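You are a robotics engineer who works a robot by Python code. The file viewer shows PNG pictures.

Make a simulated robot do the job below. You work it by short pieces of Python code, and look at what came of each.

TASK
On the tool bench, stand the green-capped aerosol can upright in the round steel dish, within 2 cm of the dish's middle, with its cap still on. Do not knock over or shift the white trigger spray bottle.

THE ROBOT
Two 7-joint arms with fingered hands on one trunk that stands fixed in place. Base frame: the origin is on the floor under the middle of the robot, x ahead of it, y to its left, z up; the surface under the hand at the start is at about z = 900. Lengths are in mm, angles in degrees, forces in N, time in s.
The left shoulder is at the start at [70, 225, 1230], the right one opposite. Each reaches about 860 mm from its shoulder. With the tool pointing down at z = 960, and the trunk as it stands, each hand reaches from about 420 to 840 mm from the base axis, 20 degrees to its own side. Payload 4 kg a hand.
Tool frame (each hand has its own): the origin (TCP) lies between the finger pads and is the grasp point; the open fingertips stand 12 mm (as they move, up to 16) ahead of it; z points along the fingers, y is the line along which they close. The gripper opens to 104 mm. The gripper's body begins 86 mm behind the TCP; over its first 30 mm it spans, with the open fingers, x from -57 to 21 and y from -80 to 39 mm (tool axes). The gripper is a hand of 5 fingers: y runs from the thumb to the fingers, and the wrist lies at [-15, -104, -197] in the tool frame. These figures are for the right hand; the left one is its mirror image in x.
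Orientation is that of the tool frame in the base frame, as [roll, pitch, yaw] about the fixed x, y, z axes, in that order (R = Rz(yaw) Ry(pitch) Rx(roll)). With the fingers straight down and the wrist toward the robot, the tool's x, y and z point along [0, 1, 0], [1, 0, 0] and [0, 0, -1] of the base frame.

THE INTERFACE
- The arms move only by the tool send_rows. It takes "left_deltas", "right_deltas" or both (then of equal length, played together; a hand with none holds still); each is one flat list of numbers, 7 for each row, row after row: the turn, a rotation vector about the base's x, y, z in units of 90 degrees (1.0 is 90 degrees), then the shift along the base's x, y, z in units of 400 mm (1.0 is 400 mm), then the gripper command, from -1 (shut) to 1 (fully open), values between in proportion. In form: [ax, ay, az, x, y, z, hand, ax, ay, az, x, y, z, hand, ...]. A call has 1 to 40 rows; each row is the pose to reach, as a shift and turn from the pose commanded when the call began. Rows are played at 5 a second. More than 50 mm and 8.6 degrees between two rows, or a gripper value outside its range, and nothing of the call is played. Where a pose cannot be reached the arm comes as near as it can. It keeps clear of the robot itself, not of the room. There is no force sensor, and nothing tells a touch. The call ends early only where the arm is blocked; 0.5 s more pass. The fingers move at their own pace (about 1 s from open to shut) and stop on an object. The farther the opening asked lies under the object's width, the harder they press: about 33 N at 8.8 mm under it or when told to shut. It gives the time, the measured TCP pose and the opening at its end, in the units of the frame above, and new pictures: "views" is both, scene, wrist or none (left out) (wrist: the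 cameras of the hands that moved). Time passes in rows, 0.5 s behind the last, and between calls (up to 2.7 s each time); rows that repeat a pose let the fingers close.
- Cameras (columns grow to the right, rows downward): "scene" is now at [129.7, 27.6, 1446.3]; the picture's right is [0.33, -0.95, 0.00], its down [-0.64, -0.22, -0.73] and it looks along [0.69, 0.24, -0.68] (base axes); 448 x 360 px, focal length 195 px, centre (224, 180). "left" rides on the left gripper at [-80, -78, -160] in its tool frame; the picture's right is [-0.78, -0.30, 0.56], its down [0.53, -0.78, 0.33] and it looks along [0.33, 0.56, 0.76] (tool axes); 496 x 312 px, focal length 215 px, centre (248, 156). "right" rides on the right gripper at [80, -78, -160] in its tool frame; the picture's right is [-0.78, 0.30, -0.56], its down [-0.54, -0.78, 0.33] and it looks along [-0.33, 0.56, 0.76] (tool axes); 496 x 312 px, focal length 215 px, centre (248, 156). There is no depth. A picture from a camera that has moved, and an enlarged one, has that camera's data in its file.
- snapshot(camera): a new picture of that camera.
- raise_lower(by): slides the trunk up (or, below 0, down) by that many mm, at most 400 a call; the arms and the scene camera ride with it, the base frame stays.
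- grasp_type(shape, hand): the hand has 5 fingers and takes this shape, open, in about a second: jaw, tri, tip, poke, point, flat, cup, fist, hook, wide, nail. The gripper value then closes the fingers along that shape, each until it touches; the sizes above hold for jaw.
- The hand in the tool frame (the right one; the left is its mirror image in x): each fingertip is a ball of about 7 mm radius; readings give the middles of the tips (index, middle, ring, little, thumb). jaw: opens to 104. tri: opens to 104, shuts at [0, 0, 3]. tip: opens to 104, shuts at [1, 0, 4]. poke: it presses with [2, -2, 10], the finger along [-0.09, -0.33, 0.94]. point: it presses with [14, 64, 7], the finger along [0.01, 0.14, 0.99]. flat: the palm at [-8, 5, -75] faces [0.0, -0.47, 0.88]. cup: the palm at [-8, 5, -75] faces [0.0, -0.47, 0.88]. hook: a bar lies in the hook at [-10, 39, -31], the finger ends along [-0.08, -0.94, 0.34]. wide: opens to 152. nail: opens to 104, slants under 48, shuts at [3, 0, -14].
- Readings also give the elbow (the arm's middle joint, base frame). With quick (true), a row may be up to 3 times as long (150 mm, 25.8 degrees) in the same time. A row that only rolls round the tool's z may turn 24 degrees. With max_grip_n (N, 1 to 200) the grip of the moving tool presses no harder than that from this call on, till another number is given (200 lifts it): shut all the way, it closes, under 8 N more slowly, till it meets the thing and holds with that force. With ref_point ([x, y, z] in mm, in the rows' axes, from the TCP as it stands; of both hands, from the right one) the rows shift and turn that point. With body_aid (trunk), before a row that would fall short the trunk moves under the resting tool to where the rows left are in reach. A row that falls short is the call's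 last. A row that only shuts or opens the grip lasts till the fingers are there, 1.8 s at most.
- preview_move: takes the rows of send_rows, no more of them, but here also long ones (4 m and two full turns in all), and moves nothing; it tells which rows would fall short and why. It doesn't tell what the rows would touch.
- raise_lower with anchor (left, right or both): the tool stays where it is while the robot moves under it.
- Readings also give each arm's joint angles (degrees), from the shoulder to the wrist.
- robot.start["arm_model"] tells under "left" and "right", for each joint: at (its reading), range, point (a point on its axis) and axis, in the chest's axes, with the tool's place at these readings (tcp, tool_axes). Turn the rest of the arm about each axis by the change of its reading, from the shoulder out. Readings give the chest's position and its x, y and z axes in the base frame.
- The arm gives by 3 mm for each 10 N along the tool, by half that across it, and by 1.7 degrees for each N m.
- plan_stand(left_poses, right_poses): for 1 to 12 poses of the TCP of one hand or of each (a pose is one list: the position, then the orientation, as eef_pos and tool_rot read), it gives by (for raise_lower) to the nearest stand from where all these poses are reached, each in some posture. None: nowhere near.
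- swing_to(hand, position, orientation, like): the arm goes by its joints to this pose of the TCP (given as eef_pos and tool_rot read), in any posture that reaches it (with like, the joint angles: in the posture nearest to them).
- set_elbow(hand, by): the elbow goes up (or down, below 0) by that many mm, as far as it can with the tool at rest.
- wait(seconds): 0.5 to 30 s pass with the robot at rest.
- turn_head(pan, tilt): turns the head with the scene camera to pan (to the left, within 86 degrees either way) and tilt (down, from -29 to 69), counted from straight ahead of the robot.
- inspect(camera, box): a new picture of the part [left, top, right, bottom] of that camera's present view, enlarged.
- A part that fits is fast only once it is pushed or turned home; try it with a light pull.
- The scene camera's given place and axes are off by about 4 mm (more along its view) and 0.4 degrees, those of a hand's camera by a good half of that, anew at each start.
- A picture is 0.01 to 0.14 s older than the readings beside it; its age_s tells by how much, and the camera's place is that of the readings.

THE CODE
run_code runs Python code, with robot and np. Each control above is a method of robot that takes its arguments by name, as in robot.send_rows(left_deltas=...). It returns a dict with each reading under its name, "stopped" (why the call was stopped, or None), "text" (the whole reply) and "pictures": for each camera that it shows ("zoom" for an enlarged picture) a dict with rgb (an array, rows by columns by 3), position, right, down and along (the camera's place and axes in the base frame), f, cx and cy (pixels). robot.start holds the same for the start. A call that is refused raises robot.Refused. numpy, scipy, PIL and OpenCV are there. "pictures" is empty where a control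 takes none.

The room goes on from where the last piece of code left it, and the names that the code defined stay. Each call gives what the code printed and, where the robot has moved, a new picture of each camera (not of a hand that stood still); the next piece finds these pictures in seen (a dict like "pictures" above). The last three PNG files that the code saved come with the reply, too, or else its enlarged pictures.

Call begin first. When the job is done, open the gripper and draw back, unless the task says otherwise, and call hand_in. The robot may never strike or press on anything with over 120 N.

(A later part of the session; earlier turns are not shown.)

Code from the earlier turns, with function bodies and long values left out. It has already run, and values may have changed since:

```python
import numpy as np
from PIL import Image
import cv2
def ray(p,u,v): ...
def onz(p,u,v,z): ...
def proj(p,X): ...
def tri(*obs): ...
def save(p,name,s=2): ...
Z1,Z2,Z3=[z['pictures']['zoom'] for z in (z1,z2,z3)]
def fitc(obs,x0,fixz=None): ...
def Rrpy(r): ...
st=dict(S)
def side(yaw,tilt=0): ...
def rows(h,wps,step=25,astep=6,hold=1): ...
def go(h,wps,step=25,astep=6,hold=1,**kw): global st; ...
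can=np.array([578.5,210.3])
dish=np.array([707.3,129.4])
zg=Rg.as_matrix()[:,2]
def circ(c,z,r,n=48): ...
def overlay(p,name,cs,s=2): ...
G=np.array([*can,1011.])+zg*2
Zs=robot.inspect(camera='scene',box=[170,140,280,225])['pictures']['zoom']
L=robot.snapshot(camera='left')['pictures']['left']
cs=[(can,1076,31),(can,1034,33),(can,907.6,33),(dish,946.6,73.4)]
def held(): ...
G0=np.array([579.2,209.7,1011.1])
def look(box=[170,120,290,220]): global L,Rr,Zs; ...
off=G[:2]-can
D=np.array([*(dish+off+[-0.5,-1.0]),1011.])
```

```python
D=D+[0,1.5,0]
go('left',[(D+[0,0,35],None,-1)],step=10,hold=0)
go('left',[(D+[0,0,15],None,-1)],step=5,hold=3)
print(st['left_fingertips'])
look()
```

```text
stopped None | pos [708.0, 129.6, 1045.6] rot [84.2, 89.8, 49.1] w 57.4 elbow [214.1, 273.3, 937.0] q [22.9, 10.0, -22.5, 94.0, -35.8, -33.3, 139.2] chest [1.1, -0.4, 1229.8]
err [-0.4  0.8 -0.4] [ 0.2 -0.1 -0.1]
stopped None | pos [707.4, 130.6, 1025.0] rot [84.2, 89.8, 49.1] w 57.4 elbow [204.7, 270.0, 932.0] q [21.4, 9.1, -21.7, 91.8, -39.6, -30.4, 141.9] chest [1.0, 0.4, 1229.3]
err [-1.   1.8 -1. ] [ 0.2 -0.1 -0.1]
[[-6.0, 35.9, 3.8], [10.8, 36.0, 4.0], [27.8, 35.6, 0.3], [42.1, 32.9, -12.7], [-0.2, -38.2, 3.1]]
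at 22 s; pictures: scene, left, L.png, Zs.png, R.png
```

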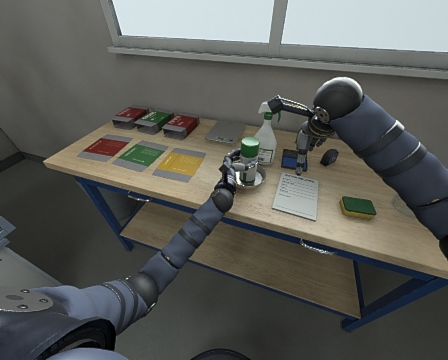

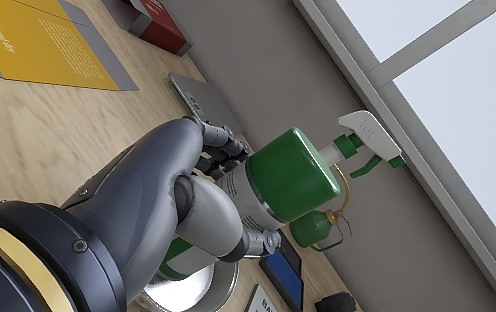

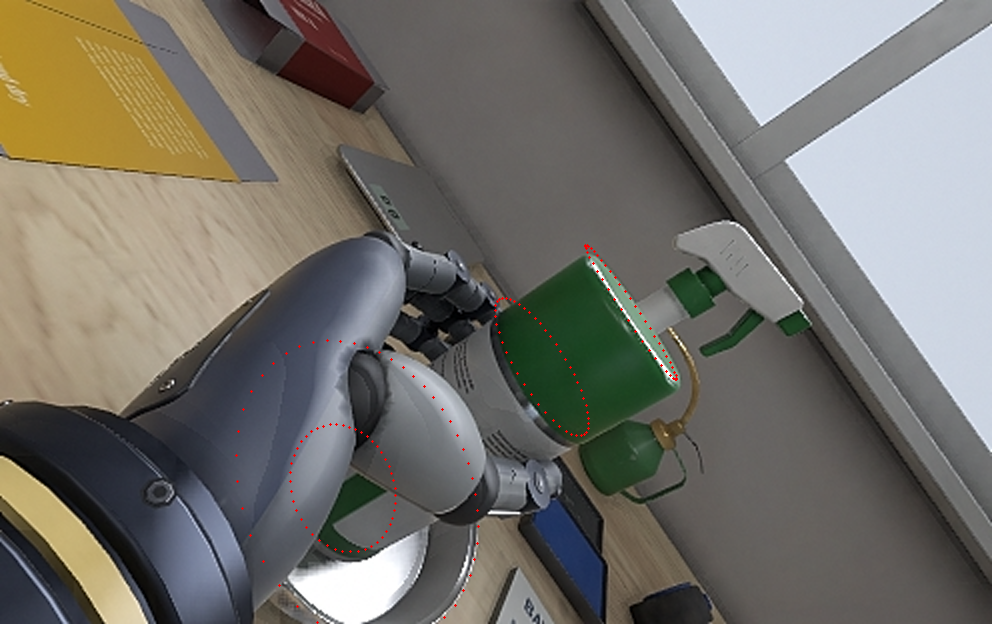

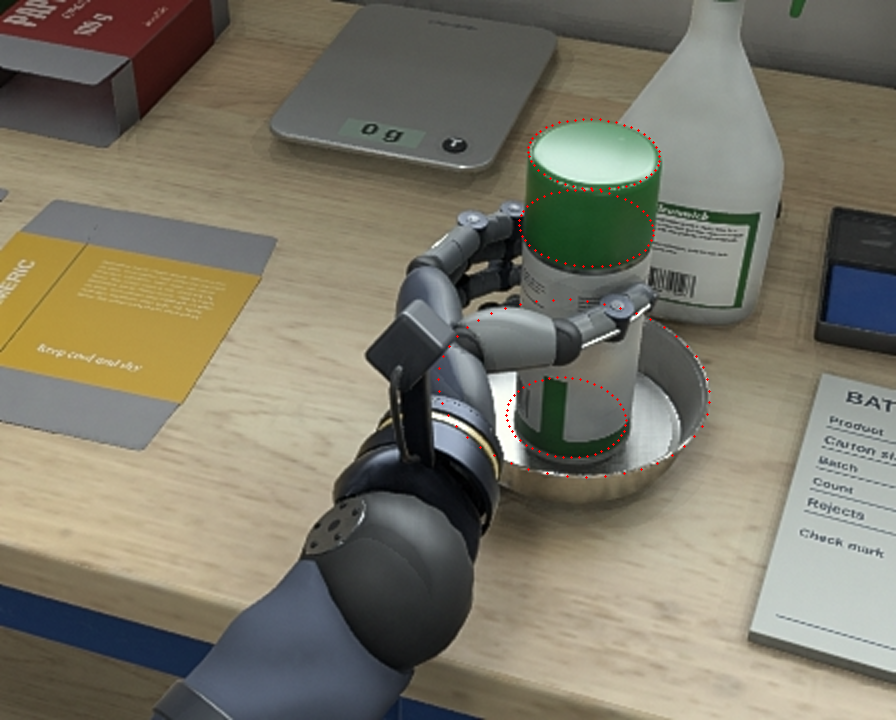

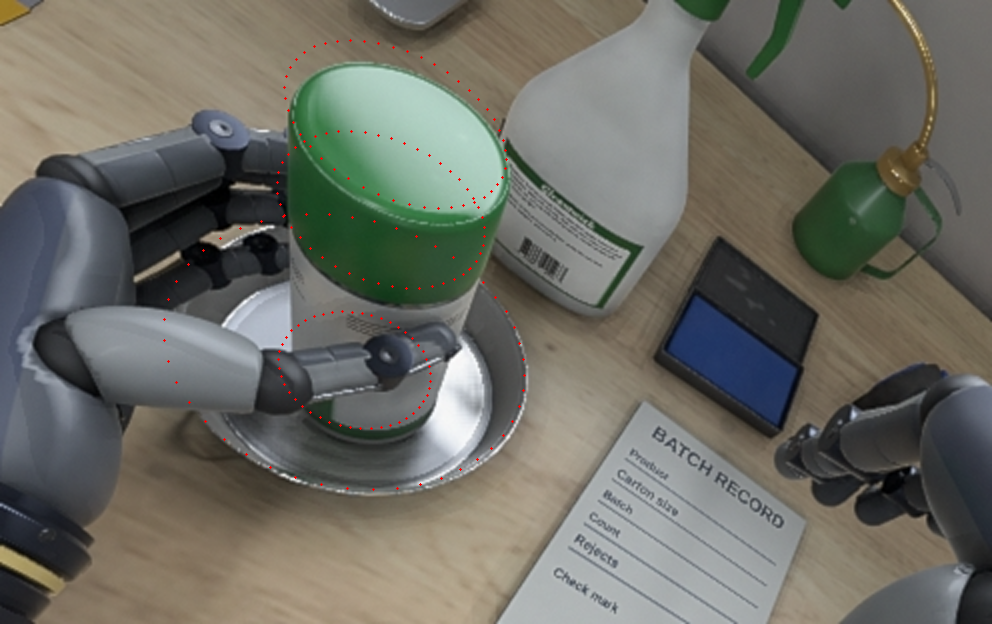

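```python
def capc(cam,box):
    p=robot.inspect(camera=cam,box=box)['pictures']['zoom'];im=p['rgb'].astype(int)
    m=((im[...,1]-im[...,0]>18)&(im[...,1]-im[...,2]>12)).astype(np.uint8)
    n,lab,s,c=cv2.connectedComponentsWithStats(m);i=1+np.argmax(s[1:,4])
    return c[i].round(1),s[i,4]
def rep(): print('  R',capc('right',[60,5,140,100]),' L',capc('left',[240,115,350,230]))
rep()
for dz in (12,9,6):
    go('left',[(D+[0,0,dz],None,-1)],step=2,hold=1);rep()
```

```text
R (array([329.1, 185.1]), np.int32(41997))  L (array([245.5, 177.7]), np.int32(42522))
stopped None | pos [707.8, 129.9, 1024.0] rot [82.8, 89.7, 47.6] w 57.4 elbow [206.7, 266.8, 932.6] q [21.3, 8.8, -21.5, 91.5, -40.0, -29.9, 142.1] chest [0.6, 0.1, 1229.3]
err [-0.6  1.1  1. ] [ 0.2 -0.2 -0.2]
  R (array([334.5, 185.6]), np.int32(42881))  L (array([247. , 177.6]), np.int32(42106))
stopped None | pos [706.8, 129.8, 1023.9] rot [67.2, 89.5, 32.0] w 57.4 elbow [204.8, 265.8, 931.6] q [21.1, 8.6, -21.2, 91.1, -40.7, -29.3, 142.4] chest [0.6, 0.1, 1229.4]
err [-1.6  1.   3.9] [ 0.3 -0.4 -0.2]
  R (array([332.5, 190.3]), np.int32(39912))  L (array([249.3, 176.6]), np.int32(41593))
stopped None | pos [706.4, 129.3, 1023.5] rot [68.4, 89.3, 33.1] w 55.9 elbow [204.1, 266.3, 929.1] q [20.9, 8.3, -21.0, 90.9, -41.4, -28.8, 142.6] chest [0.2, -0.0, 1229.4]
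err [-2.   0.5  6.5] [ 0.4 -0.6 -0.3]
  R (array([338.3, 187.2]), np.int32(43490))  L (array([250. , 176.1]), np.int32(41865))
at 24 s; pictures: scene, 049_zoom.png, 051_zoom.png, 052_zoom.png
```

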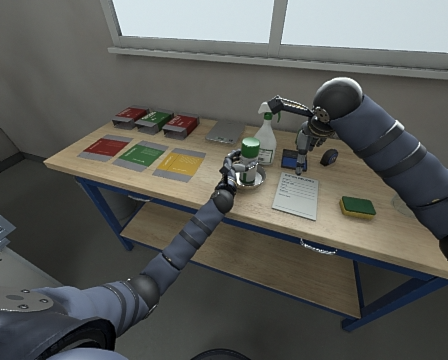

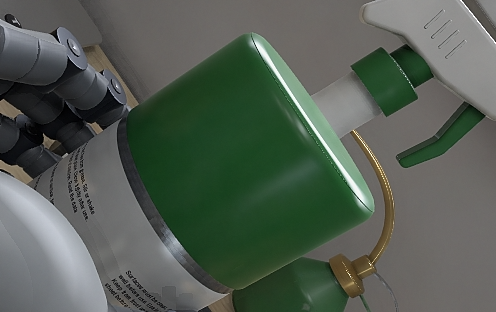

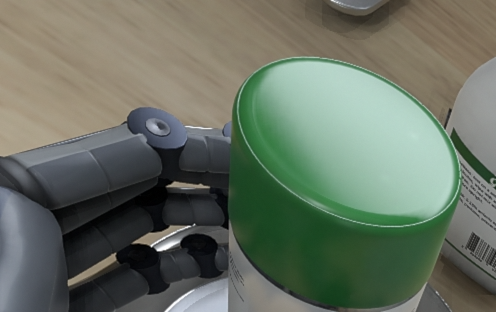

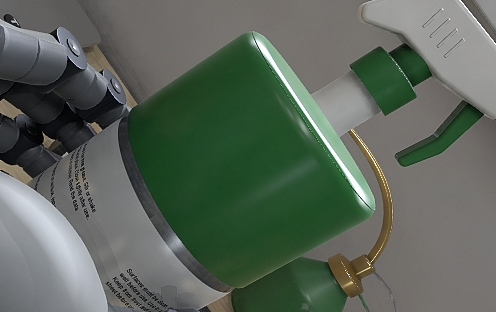

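```python
go('left',[(D+[0,0,12],None,-1)],step=2,hold=2);rep()
look()
```

```text
stopped None | pos [706.7, 130.2, 1024.4] rot [95.7, 89.7, 60.6] w 55.6 elbow [204.0, 265.9, 929.4] q [21.1, 8.6, -21.3, 91.4, -40.1, -29.7, 141.8] chest [0.9, 0.2, 1229.3]
err [-1.7  1.4  1.4] [ 0.3 -0.1 -0.1]
  R (array([331.4, 187.8]), np.int32(41679))  L (array([247.9, 176.9]), np.int32(42180))
at 26 s; pictures: scene, L.png, Zs.png, R.png
```

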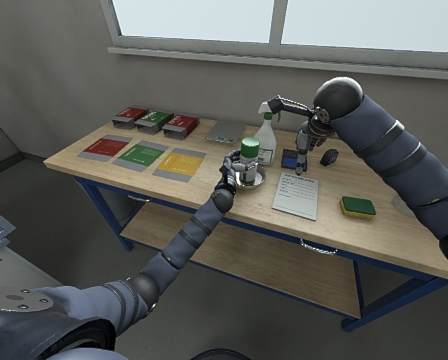

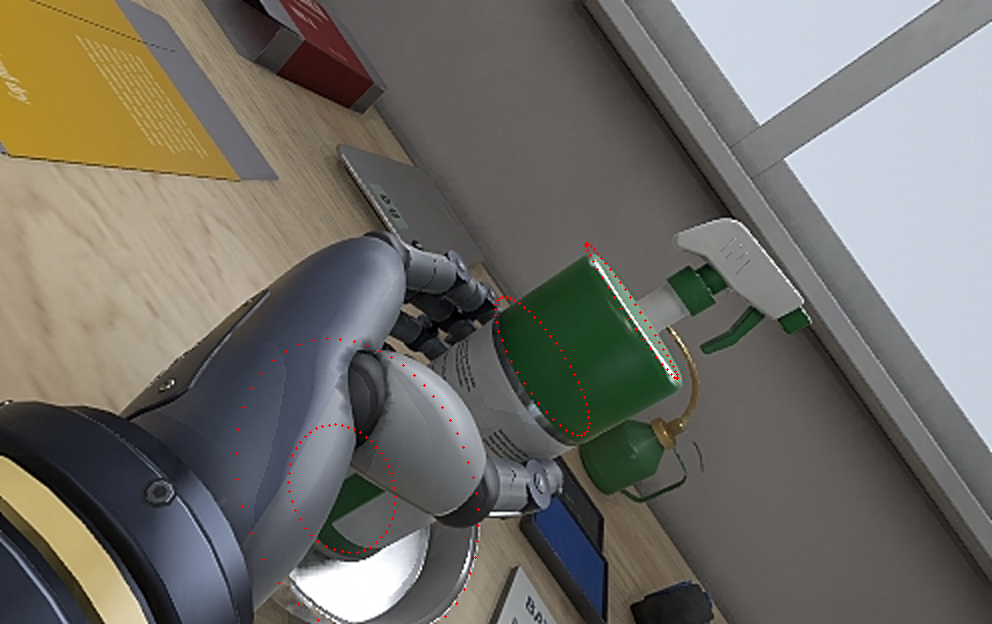

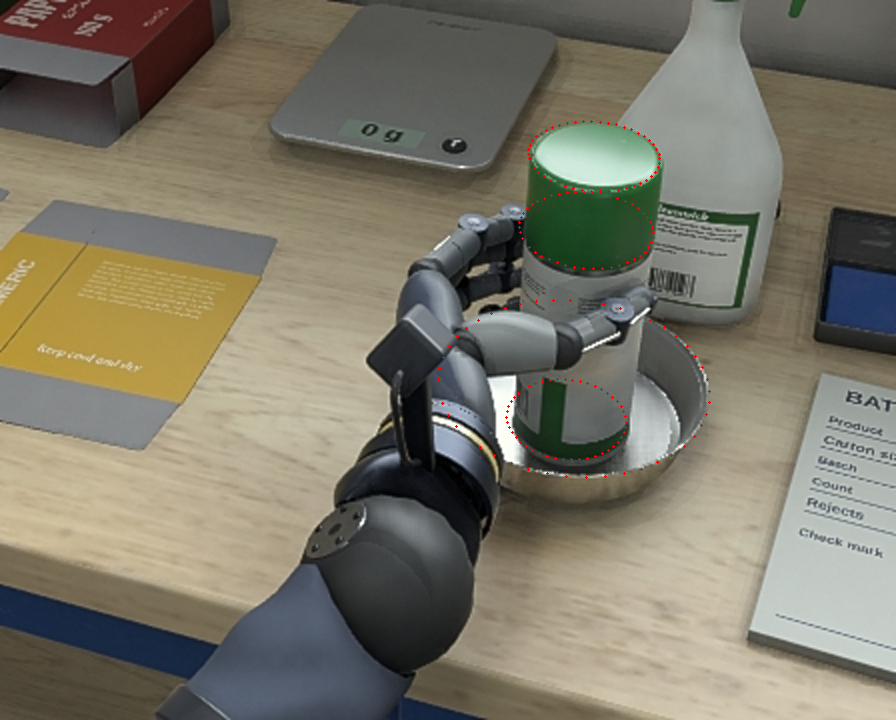

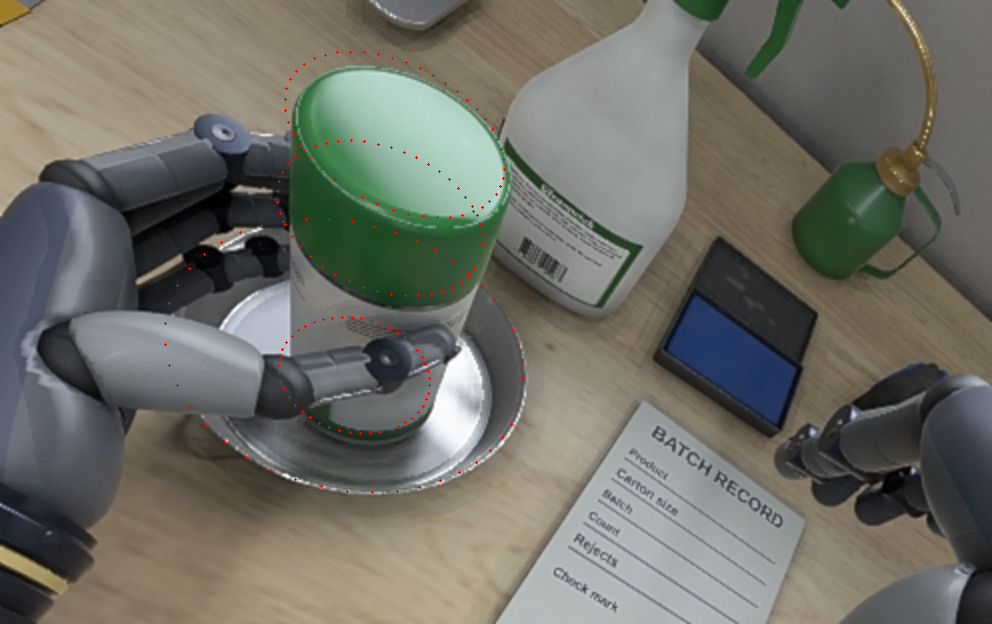

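```python
P=D+[0,0,12]
go('left',[(P,None,g) for g in (0.05,0.15,0.25,0.35,0.45,0.6,0.8,1.0)],hold=3)
look()
```

```text
stopped None | pos [707.6, 130.2, 1022.6] rot [90.6, 89.8, 55.5] w 102.0 elbow [204.0, 265.9, 929.4] q [21.1, 8.5, -21.2, 91.3, -40.1, -29.7, 141.8] chest [1.1, 0.4, 1229.3]
err [-0.8  1.4 -0.4] [ 0.2 -0.1 -0.1]
at 29 s; pictures: scene, left, L.png, Zs.png, R.png
```

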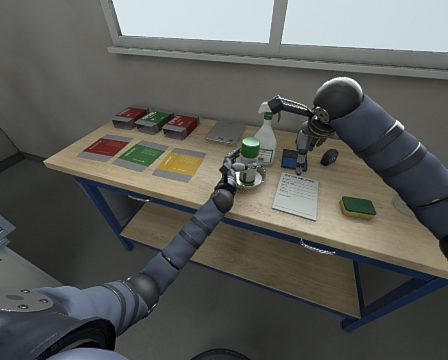

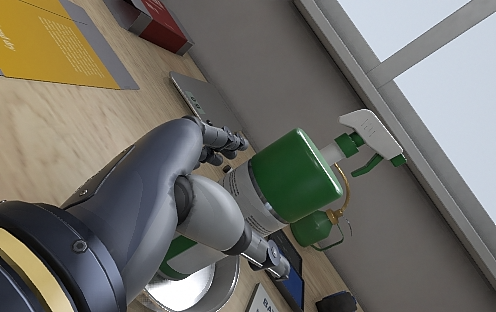

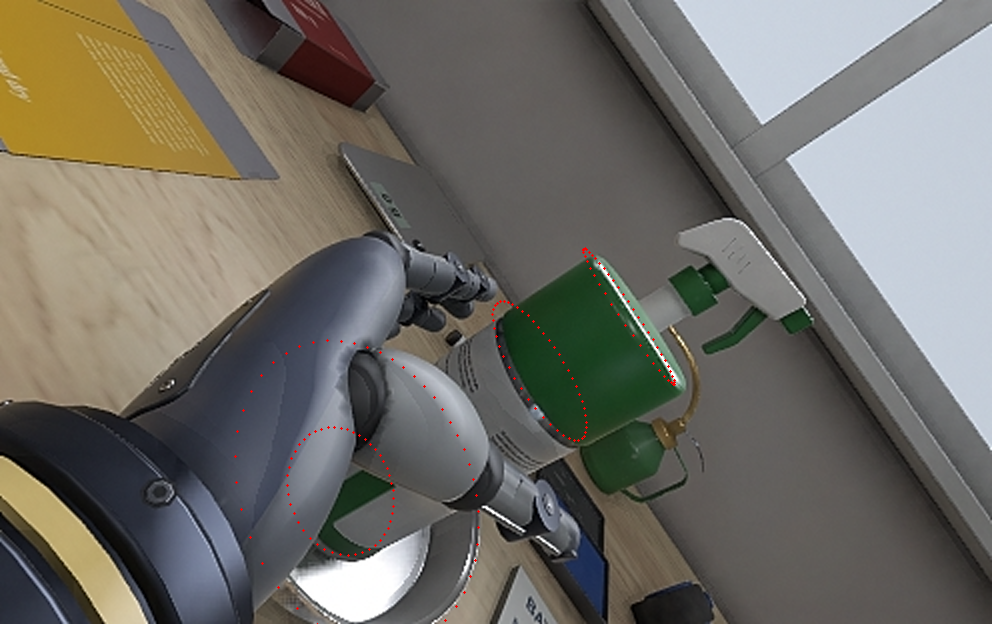

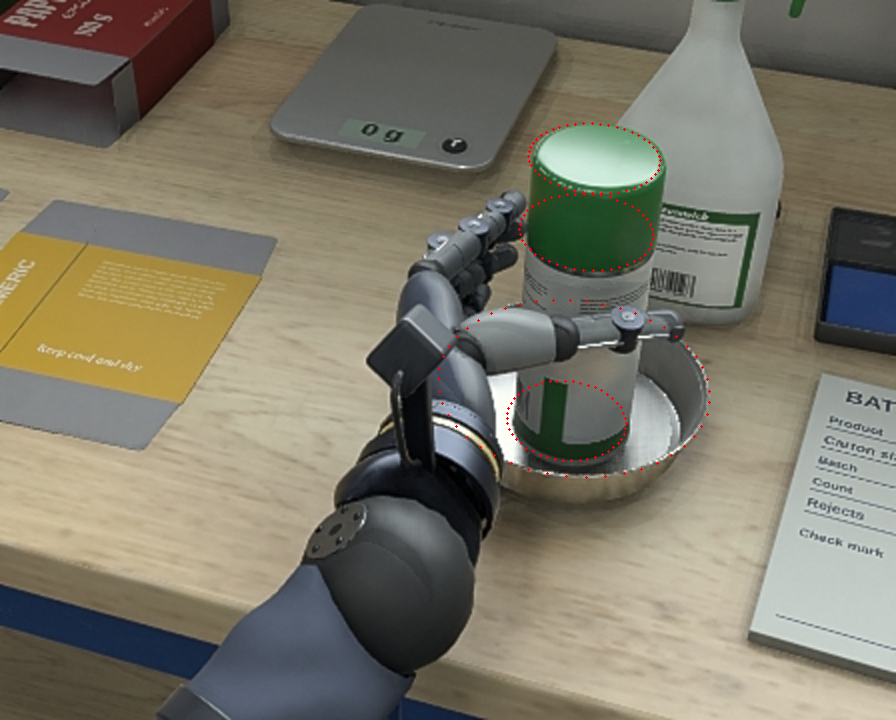

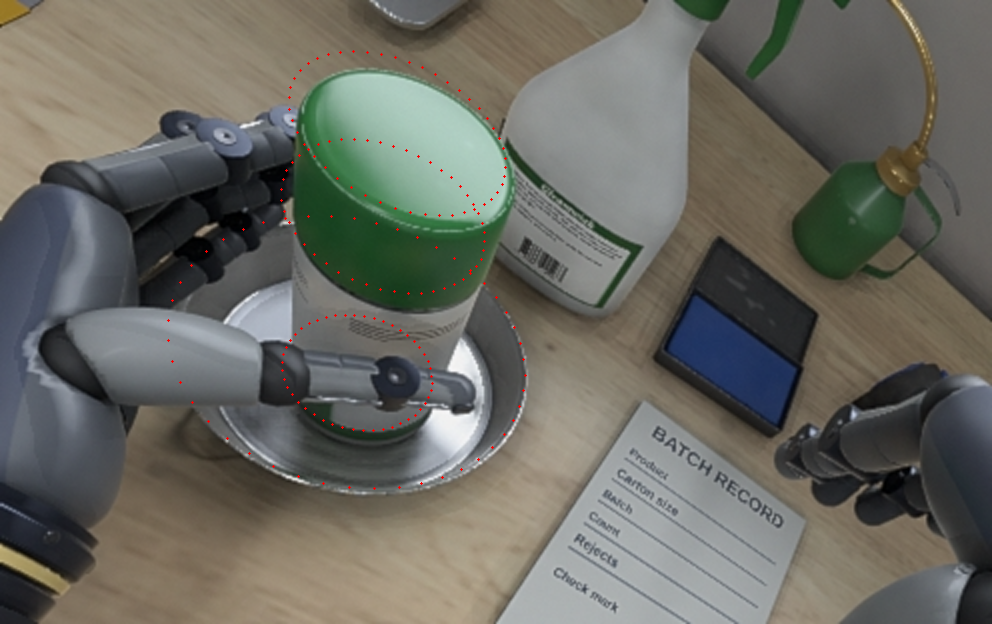

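```python
go('left',[(P-zg*100+[0,0,10],None,1)],step=12,hold=0)
go('left',[([520,310,1110],None,1)],step=25,hold=2)
robot.wait(seconds=2)
A2=robot.inspect(camera='scene',box=[205,125,295,200])['pictures']['zoom']
C2=robot.inspect(camera='right',box=[20,5,240,175])['pictures']['zoom']
save(A2,'A2.png');save(C2,'C2.png')
# bottle before / after
Z1b=robot.inspect(camera='scene',box=[180,90,320,215])['pictures']['zoom']
Z3b=robot.inspect(camera='right',box=[0,0,250,200])['pictures']['zoom']
def shift(a,b,box):
    l,t,r,bt=box
    g=lambda p:cv2.cvtColor(p['rgb'][t:bt,l:r],cv2.COLOR_RGB2GRAY).astype(np.float32)
    return cv2.phaseCorrelate(g(a),g(b))
print('bottle label shift px',shift(Z3,Z3b,(258,80,325,160)))
Image.fromarray(np.hstack([Z1['rgb'],Z1b['rgb']])).save('cmp.png')
```

```text
stopped None | pos [626.9, 187.7, 1032.6] rot [90.6, 89.8, 55.5] w 102.0 elbow [133.8, 335.2, 925.5] q [8.2, 20.7, -18.5, 110.9, -32.2, -33.8, 140.7] chest [1.0, 0.5, 1229.8]
err [ 0.4  1.6 -0.4] [ 0.2 -0.1 -0.1]
stopped None | pos [520.2, 310.1, 1109.5] rot [90.6, 89.8, 55.5] w 102.0 elbow [28.8, 470.1, 1007.5] q [-15.5, 47.2, 5.9, 133.8, -12.0, -35.2, 147.1] chest [0.5, -0.8, 1229.4]
err [ 0.2  0.1 -0.5] [ 0.2 -0.1 -0.1]
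bottle label shift px ((0.06572042035954695, 0.026738514734084617), 0.988833933406406)
at 36 s; pictures: scene, left, A2.png, C2.png, cmp.png
```

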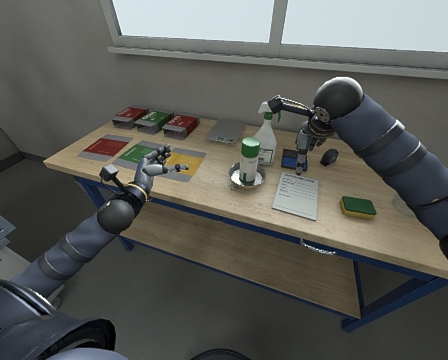

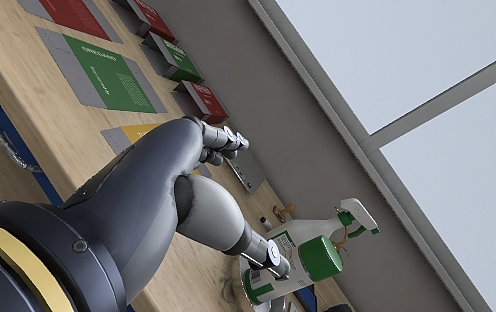

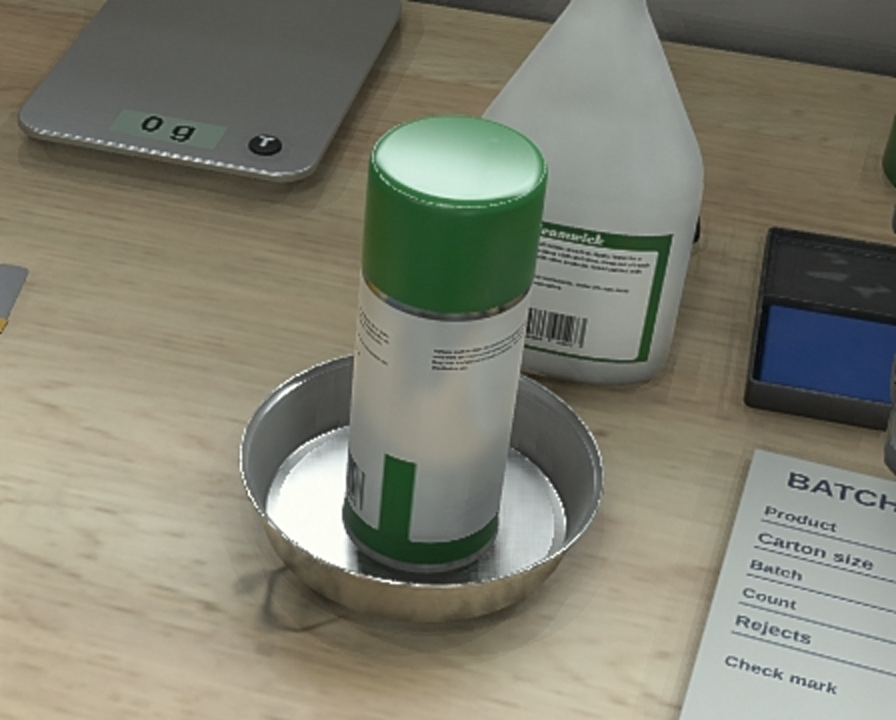

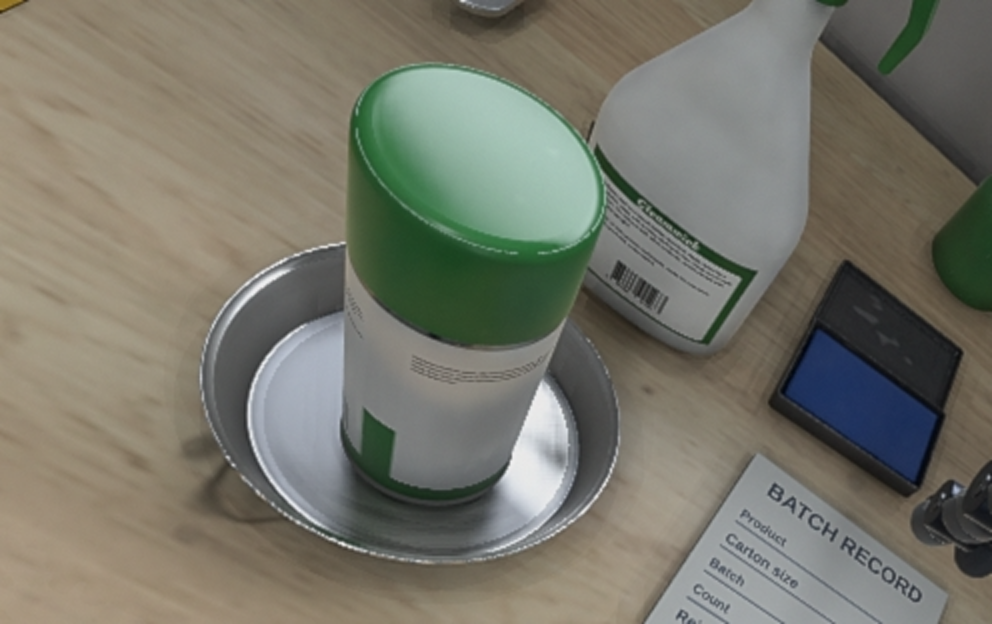

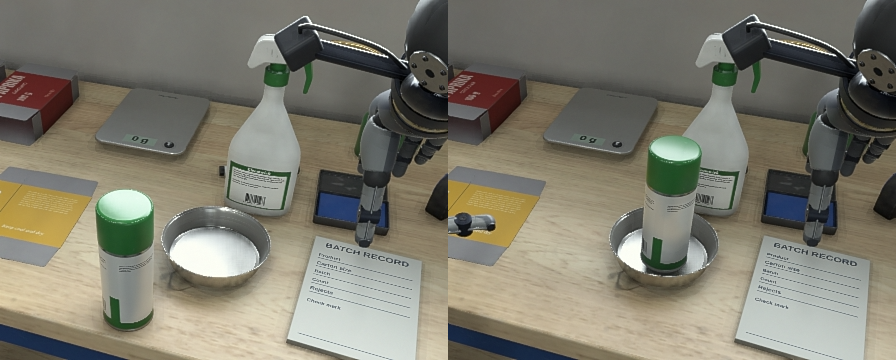

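```python
print('rim',fitc([(A2,[(240,465),(604,480),(420,587),(300,373),(570,410),(290,546),(550,560)]),(C2,[(200,375),(620,430),(450,563),(300,253),(590,347),(280,513),(570,522)])],[707,129,947,73])[0])
print('base',fitc([(A2,[(343,520),(420,573),(498,530),(375,562),(470,562)]),(C2,[(341,435),(435,506),(509,465),(380,492),(480,495)])],[707,129,917,33])[0])
print('top',fitc([(A2,[(370,158),(460,116),(549,170),(460,209)]),(C2,[(351,125),(430,64),(607,195),(520,254)])],[707,129,1087,31])[0])
```

```text
rim [704.8 129.1 948.1  73.3]
base [699.2 125.5 922.5  32.3]
top [ 700.   125.1 1092.1   30.6]
at 36 s; pictures: none, as the robot has not moved
```

Request:
hand_in()

```text
Handed in.
```

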